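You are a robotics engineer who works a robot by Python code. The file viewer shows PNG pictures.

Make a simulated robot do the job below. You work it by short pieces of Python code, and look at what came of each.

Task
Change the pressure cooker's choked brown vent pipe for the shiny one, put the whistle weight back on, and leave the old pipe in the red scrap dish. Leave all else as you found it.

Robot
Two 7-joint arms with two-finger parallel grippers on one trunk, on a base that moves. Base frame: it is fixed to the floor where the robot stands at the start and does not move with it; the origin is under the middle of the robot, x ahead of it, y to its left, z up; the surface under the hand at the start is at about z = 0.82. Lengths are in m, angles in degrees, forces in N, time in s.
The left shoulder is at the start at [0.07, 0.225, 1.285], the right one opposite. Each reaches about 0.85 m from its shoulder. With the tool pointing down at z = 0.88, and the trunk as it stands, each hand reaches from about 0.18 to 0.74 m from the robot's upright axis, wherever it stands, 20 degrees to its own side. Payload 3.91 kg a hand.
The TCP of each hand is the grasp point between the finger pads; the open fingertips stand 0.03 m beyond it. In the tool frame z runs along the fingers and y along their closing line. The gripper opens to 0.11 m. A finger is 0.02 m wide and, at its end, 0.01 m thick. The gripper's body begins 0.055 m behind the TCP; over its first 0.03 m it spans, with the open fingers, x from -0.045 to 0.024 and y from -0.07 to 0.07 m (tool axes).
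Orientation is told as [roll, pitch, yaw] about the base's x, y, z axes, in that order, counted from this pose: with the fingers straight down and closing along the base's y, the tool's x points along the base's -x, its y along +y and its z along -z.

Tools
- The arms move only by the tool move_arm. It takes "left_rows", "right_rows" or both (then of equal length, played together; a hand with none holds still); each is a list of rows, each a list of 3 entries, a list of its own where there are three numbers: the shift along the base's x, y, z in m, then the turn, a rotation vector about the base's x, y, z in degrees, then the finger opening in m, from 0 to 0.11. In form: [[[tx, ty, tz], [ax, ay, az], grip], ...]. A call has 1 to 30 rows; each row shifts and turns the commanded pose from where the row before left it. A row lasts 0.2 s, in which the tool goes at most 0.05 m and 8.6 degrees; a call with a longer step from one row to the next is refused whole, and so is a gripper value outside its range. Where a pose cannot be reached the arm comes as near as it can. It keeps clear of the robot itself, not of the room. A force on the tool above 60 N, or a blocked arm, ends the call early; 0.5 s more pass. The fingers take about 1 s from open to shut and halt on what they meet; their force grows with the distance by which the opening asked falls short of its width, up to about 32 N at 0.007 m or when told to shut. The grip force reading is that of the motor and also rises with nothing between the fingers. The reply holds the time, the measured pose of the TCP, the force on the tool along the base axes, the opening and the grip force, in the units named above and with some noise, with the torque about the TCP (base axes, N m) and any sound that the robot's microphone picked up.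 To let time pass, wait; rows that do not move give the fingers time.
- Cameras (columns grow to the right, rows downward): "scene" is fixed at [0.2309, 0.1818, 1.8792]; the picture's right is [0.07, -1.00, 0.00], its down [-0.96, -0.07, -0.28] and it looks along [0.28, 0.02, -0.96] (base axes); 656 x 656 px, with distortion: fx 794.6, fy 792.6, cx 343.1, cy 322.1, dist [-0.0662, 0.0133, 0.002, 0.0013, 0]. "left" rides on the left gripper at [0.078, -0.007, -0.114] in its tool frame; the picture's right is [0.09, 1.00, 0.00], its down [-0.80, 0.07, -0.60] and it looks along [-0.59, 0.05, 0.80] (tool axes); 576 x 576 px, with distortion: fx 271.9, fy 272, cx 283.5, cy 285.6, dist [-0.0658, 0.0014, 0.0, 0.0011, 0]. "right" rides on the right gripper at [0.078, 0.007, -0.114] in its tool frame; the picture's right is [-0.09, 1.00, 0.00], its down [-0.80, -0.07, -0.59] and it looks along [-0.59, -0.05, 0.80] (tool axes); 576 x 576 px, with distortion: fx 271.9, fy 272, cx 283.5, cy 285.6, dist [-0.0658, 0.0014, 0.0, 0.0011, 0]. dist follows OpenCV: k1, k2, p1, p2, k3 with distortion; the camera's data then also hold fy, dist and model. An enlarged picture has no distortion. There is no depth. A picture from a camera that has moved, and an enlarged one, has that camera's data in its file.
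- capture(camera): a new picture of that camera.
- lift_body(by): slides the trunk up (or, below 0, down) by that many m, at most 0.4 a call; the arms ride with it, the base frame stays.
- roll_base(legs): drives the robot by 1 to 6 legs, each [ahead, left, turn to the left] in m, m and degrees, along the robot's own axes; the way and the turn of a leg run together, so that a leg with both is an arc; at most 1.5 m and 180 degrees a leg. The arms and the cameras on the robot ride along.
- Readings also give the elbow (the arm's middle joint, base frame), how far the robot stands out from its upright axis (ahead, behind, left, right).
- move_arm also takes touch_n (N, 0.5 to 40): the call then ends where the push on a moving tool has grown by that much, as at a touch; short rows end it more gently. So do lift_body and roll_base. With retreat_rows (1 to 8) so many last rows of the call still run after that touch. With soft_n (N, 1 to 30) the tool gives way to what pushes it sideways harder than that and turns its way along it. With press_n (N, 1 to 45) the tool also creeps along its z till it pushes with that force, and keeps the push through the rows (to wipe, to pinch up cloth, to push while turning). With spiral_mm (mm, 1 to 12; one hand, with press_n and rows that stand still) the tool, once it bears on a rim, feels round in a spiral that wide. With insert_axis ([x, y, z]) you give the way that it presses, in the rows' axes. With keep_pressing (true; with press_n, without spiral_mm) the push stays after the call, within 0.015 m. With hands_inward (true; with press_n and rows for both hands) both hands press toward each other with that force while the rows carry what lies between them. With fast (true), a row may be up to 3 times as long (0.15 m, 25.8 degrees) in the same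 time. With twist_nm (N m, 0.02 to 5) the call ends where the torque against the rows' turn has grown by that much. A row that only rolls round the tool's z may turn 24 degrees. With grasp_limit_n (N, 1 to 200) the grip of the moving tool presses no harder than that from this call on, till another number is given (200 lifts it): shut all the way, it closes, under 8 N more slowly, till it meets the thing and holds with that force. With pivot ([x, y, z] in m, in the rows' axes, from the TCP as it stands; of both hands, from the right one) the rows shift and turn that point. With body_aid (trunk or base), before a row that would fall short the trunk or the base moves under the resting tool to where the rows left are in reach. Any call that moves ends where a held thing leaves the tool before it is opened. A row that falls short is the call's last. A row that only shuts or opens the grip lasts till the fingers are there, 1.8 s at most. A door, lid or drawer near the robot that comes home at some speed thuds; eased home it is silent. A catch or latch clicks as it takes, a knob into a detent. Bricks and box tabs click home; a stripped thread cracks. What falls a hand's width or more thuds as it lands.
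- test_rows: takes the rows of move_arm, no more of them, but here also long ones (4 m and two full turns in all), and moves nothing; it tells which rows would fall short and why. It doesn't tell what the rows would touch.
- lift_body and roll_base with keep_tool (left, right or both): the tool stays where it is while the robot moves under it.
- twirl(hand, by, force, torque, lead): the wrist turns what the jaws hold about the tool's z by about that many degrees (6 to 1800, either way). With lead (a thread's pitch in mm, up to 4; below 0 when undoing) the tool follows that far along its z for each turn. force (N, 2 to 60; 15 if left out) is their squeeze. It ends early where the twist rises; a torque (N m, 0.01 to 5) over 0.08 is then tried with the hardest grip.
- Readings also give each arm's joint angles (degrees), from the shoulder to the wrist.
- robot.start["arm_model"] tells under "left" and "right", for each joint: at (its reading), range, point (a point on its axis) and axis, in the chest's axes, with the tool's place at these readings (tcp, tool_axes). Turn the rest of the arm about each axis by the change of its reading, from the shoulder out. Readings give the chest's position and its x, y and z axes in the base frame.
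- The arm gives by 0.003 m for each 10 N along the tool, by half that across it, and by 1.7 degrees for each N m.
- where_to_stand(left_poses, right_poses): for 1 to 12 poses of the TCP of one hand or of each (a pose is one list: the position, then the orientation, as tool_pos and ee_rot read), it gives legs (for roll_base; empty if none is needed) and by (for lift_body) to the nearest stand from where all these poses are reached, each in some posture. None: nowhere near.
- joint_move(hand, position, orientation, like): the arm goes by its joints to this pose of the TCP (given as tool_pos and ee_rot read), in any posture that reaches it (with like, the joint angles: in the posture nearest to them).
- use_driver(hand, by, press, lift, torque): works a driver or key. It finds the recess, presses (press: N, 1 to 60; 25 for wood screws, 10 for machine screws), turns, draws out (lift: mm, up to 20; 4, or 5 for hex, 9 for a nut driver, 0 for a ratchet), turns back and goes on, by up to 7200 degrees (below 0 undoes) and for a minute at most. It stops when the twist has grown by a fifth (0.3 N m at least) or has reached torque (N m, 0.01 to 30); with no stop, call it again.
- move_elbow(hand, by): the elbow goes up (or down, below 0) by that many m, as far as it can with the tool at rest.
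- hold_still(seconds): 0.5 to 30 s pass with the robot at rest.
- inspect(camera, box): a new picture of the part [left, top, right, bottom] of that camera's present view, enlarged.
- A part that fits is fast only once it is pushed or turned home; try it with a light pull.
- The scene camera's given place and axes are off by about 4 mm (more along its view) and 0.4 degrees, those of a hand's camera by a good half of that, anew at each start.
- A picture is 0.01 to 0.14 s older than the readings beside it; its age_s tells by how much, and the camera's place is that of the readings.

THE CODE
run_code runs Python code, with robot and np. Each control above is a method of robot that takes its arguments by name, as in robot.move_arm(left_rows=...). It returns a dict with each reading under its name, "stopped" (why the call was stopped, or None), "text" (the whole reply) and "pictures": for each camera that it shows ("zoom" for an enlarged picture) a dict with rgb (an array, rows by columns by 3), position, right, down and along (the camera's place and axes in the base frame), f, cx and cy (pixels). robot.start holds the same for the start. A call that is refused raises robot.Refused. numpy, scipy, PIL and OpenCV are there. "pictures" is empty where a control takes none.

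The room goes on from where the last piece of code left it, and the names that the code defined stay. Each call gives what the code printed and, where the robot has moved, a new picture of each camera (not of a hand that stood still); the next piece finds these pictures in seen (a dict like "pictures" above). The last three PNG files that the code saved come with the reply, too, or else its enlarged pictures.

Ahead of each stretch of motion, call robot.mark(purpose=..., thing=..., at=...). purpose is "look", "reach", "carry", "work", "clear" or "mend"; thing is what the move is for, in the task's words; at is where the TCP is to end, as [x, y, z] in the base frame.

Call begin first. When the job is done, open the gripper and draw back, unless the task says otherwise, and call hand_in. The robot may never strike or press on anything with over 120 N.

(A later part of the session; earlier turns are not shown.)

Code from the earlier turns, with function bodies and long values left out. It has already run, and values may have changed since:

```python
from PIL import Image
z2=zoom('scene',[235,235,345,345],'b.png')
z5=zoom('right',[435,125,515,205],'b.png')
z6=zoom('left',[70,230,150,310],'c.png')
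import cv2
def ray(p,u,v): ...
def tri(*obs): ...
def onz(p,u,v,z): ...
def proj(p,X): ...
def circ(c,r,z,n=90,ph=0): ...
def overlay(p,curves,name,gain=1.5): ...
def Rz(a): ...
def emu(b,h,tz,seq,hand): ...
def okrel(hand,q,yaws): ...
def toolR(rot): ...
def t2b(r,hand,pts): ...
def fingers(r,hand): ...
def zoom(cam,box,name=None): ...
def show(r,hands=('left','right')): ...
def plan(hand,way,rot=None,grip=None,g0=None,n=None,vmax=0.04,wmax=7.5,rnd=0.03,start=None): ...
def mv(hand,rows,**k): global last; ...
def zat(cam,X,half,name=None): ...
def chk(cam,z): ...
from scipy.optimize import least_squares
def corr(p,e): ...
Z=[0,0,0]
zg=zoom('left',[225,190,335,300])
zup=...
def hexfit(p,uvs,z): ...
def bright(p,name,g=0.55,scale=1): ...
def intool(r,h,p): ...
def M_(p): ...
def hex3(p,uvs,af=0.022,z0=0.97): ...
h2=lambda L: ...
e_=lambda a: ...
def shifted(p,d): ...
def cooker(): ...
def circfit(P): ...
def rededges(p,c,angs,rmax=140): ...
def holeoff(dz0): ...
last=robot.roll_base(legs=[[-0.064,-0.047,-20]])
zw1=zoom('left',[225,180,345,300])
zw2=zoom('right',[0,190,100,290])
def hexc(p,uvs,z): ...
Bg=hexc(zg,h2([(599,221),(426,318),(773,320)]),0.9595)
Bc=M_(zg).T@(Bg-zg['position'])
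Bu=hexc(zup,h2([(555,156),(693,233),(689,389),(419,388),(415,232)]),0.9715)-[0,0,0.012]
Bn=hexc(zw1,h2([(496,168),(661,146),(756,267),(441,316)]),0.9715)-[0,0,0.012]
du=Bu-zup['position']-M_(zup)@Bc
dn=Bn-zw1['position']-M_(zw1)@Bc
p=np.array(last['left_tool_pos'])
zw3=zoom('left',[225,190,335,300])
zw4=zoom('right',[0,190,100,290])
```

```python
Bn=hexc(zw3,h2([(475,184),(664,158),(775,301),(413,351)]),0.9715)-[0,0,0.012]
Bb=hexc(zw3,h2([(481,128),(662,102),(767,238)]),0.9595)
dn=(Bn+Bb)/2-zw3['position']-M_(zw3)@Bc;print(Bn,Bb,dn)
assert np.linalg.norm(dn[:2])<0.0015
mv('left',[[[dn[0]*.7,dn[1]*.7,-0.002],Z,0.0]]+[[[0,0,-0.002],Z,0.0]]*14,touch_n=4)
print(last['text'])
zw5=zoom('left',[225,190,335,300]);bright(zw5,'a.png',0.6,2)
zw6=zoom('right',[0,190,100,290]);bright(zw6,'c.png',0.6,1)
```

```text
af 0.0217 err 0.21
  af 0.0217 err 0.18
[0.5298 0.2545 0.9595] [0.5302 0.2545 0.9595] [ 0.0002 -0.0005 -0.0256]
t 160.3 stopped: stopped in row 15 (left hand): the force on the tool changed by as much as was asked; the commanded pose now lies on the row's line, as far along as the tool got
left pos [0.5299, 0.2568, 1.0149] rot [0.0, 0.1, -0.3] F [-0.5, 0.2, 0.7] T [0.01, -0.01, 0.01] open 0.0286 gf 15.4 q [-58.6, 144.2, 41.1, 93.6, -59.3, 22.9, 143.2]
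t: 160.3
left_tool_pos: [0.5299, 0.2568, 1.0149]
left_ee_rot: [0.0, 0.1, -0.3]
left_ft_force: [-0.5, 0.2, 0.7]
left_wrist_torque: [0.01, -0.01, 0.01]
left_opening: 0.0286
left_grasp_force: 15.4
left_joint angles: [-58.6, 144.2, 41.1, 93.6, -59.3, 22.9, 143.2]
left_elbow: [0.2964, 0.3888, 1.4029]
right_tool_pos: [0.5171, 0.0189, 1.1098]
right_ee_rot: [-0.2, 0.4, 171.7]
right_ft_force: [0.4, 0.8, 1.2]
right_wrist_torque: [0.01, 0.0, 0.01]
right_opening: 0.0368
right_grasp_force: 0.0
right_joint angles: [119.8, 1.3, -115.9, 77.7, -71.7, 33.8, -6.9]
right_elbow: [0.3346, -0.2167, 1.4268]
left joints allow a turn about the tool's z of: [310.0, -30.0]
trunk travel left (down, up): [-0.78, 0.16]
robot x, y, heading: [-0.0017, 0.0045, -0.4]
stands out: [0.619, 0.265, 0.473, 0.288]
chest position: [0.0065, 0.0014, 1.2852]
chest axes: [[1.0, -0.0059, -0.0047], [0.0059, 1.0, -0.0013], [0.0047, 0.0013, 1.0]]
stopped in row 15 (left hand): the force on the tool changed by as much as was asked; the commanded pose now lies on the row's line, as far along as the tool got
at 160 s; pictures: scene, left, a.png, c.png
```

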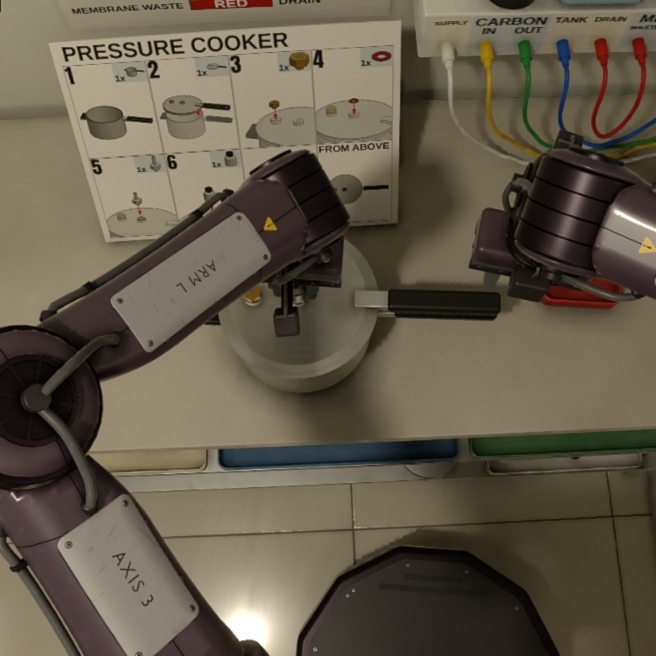

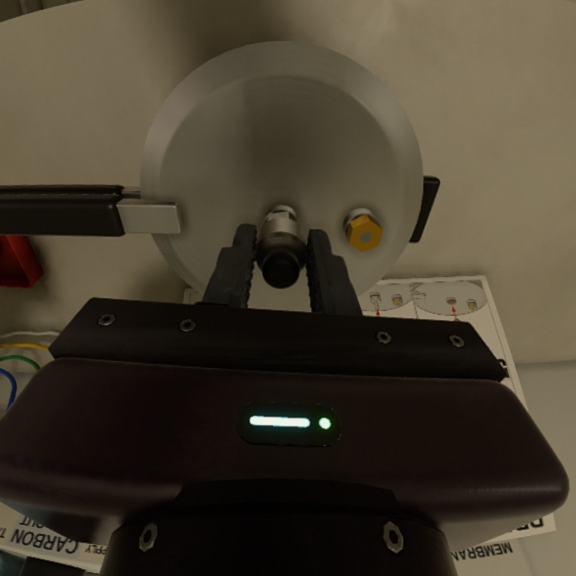

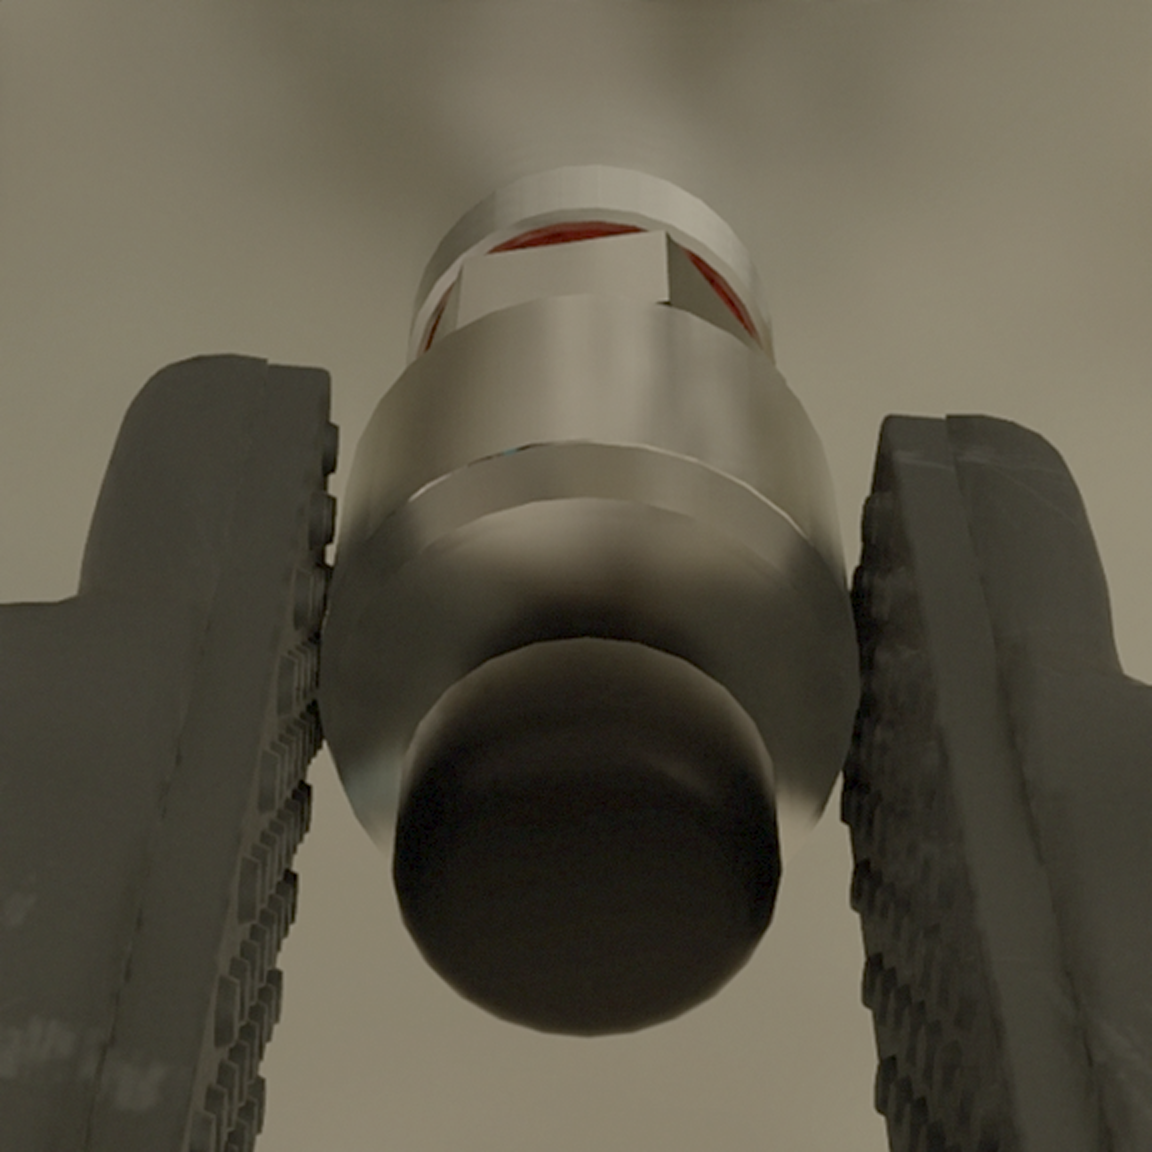

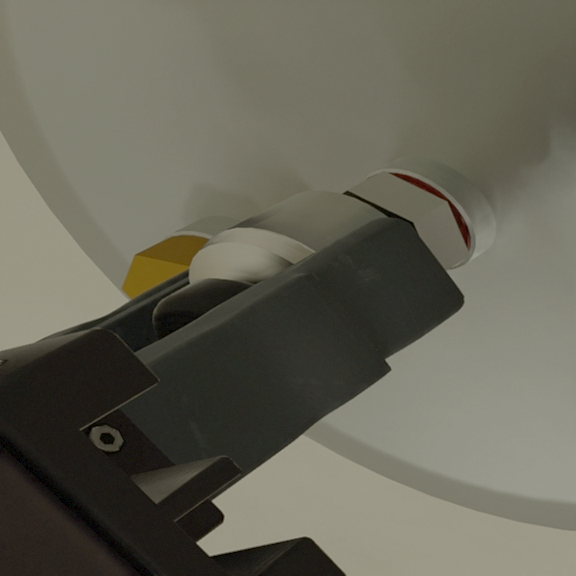

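```python
robot.mark(purpose='work',thing='whistle weight',at=[0.5300,0.2560,1.014])
mv('left',[[Z,Z,0.0]]*3,press_n=8)
zw7=zoom('left',[225,190,335,300]);bright(zw7,'a.png',0.6,2)
if last['left_tool_pos'][2]<1.016:
    p=np.array(last['left_tool_pos'])
    robot.mark(purpose='clear',thing='whistle weight',at=[0.43,0.43,1.14])
    mv('left',[[Z,Z,0.05]])
    mv('left',plan('left',[[p[0],p[1],1.10],[0.43,0.43,1.14]],None,0.05,rnd=0.03,vmax=0.035))
    zf=zoom('scene',[235,235,345,345])
    Image.fromarray(np.hstack([z2['rgb'],zf['rgb']])).save('b.png')
    bright(zoom('right',[0,190,100,290]),'c.png',0.6)
```

```text
t 161.0 stopped: None
left pos [0.5298, 0.2567, 1.0148] rot [0.1, -0.2, -0.4] F [-0.6, 1.4, 5.4] T [0.02, -0.01, -0.01] open 0.0286 gf 15.5 q [-58.7, 144.1, 41.1, 93.7, -59.1, 22.7, 143.3]
t 162.2 stopped: None
left pos [0.5324, 0.2563, 1.0153] rot [0.0, 0.0, -0.3] F [-0.1, 0.6, -0.1] T [-0.02, -0.01, 0.03] open 0.0505 gf 0.1 q [-58.7, 144.2, 41.1, 93.5, -59.2, 23.0, 143.2]
t 164.9 stopped: None
left pos [0.4291, 0.4294, 1.1358] rot [0.0, -0.1, -0.4] F [0.5, -0.4, 0.0] T [-0.01, -0.02, 0.02] open 0.0505 gf 0.1 q [-12.8, 128.3, 6.6, 105.8, -69.3, 33.0, 118.7]
at 165 s; pictures: scene, left, a.png, b.png, c.png
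```

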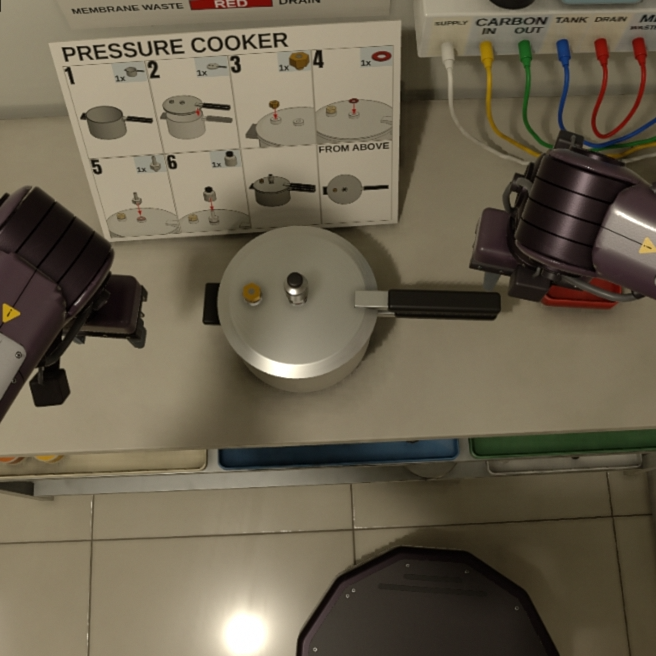

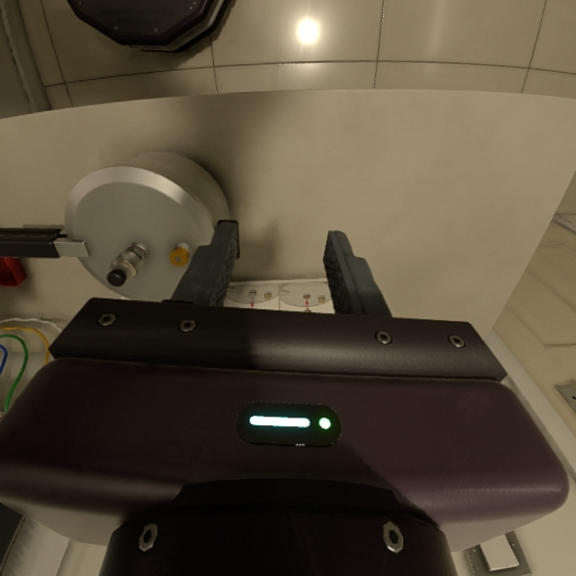

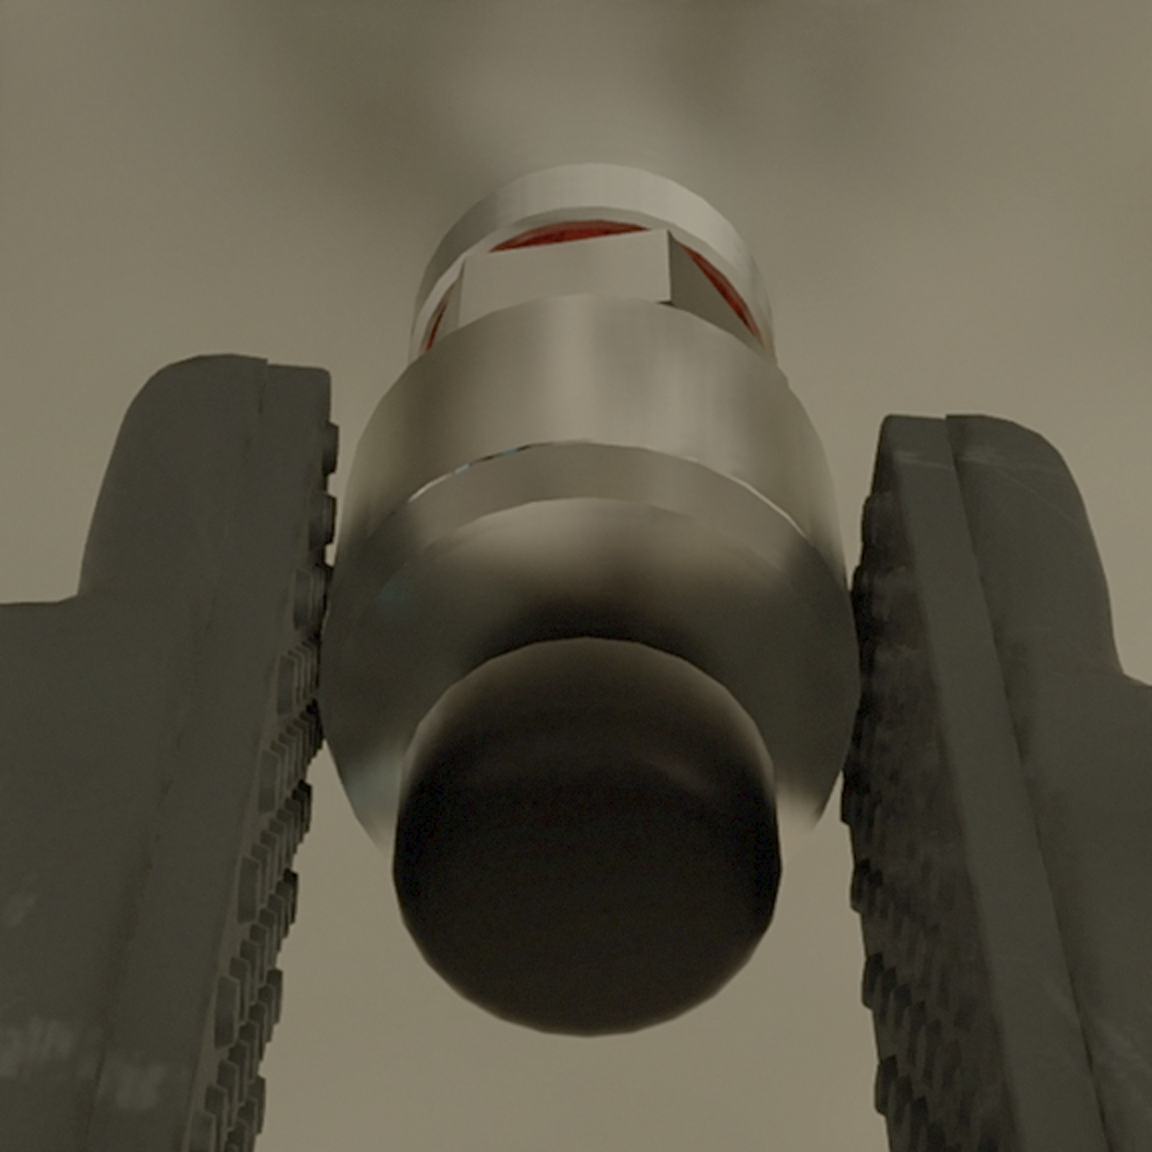

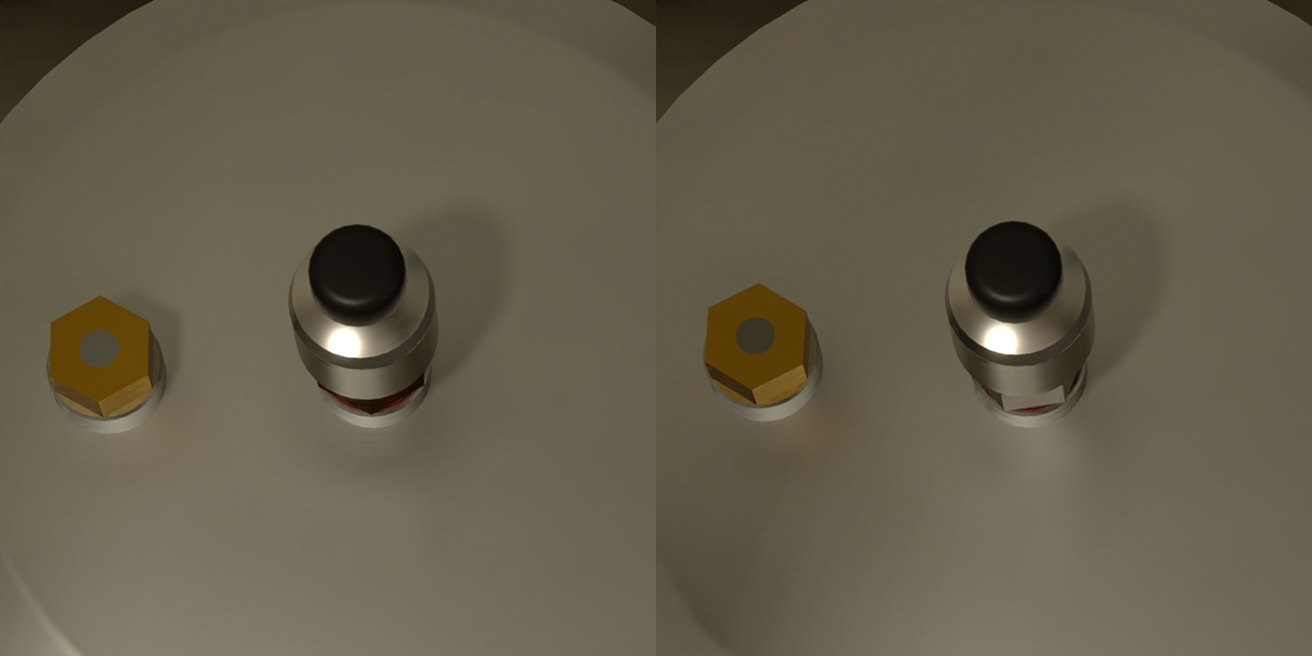

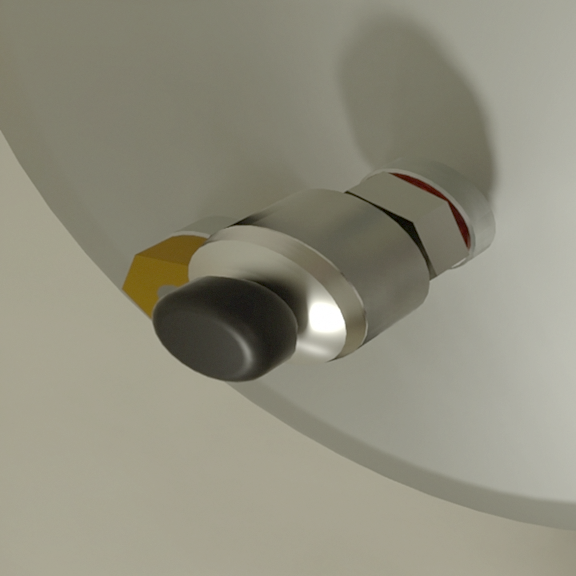

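```python
zA=zoom('right',[15,200,95,280]);zB=zoom('left',[95,230,160,295])
def model(c,ztop,off=(0,0,0)):
    c2=np.array(c[:2])+off[:2];dz=off[2]
    return [circ(c,.012,ztop-0.0145),circ(c,.0124,ztop-0.022),circ(c2,.014,ztop+0.006+dz),circ(c2,.0145,ztop+0.0245+dz)]
# anchor each view on the hex itself
HA=onz(zw4,419,233,0.973);HA=hexc(zw4,[(350,190),(307,216),(401,297),(437,275),(419,233)],0.973)
H5=onz(z5,174,199,0.958)-0.0127*e_(184.6)+[0,0,0.012]
ims=[]
for p_,H_ in [(z5,H5),(zA,HA)]:
    overlay(p_,model(H_,H_[2])+[circ(H_,0.0127,H_[2]-0.012,6,4.6 if p_ is z5 else 42.9)],'t.jpg',1.6);ims.append(np.array(Image.open('t.jpg')))
Image.fromarray(cv2.resize(np.hstack(ims),None,fx=1.5,fy=1.5,interpolation=cv2.INTER_CUBIC)).save('a.png')
Image.fromarray(np.hstack([z6['rgb'],zB['rgb']])).save('b.png')
bright(zoom('right',[330,0,460,130]),'c.png',0.6)
```

```text
af 0.0211 err 1.88
at 165 s; pictures: a.png, b.png, c.png
```

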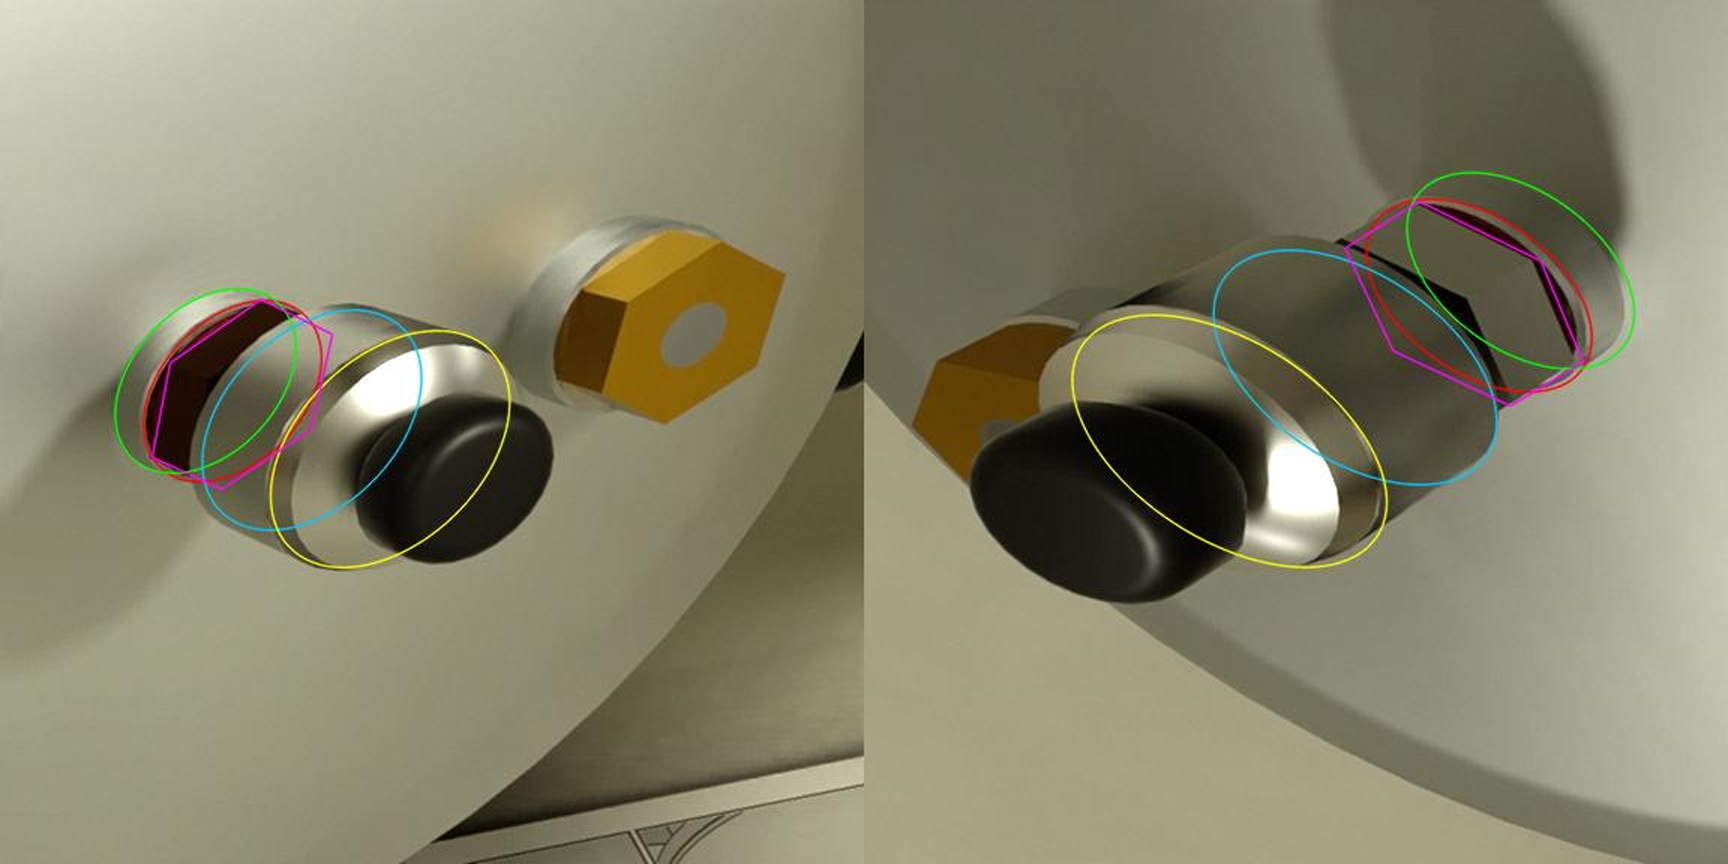

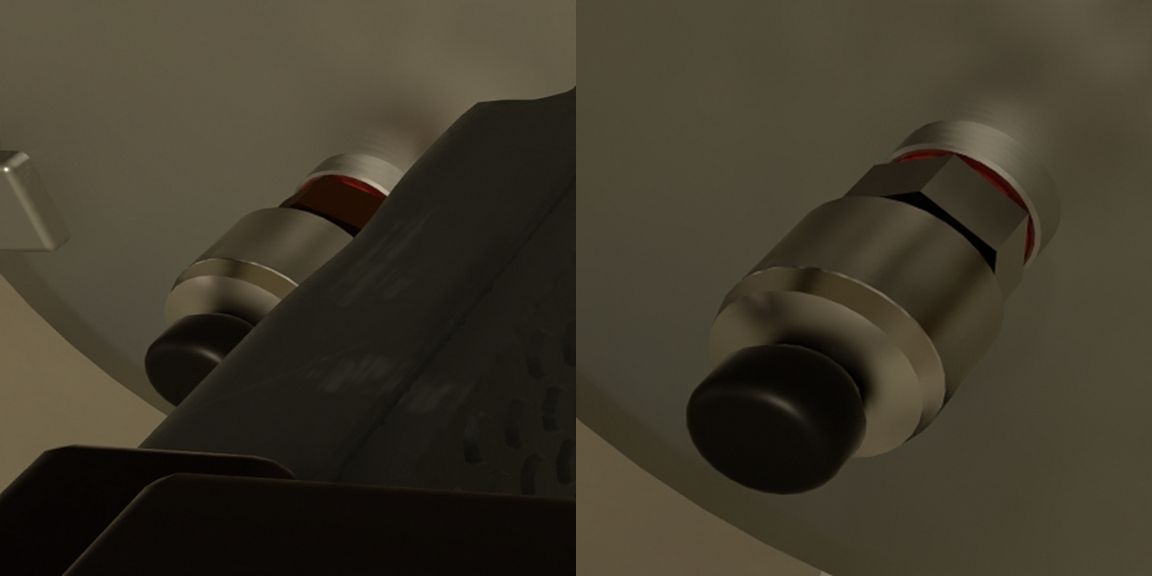

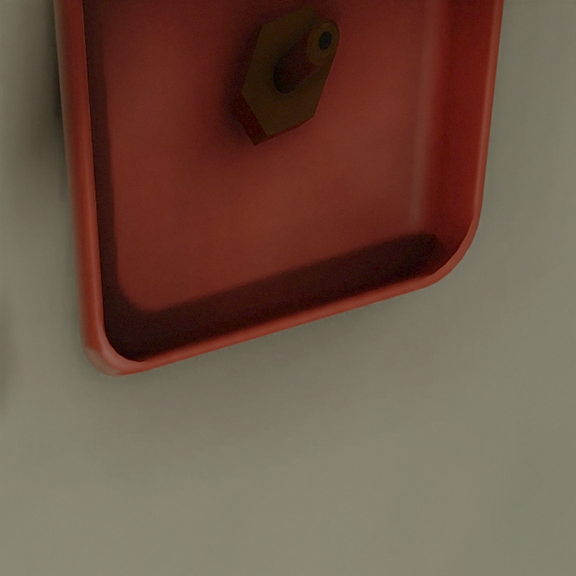

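Request:
hand_in()

```text
Handed in.
```

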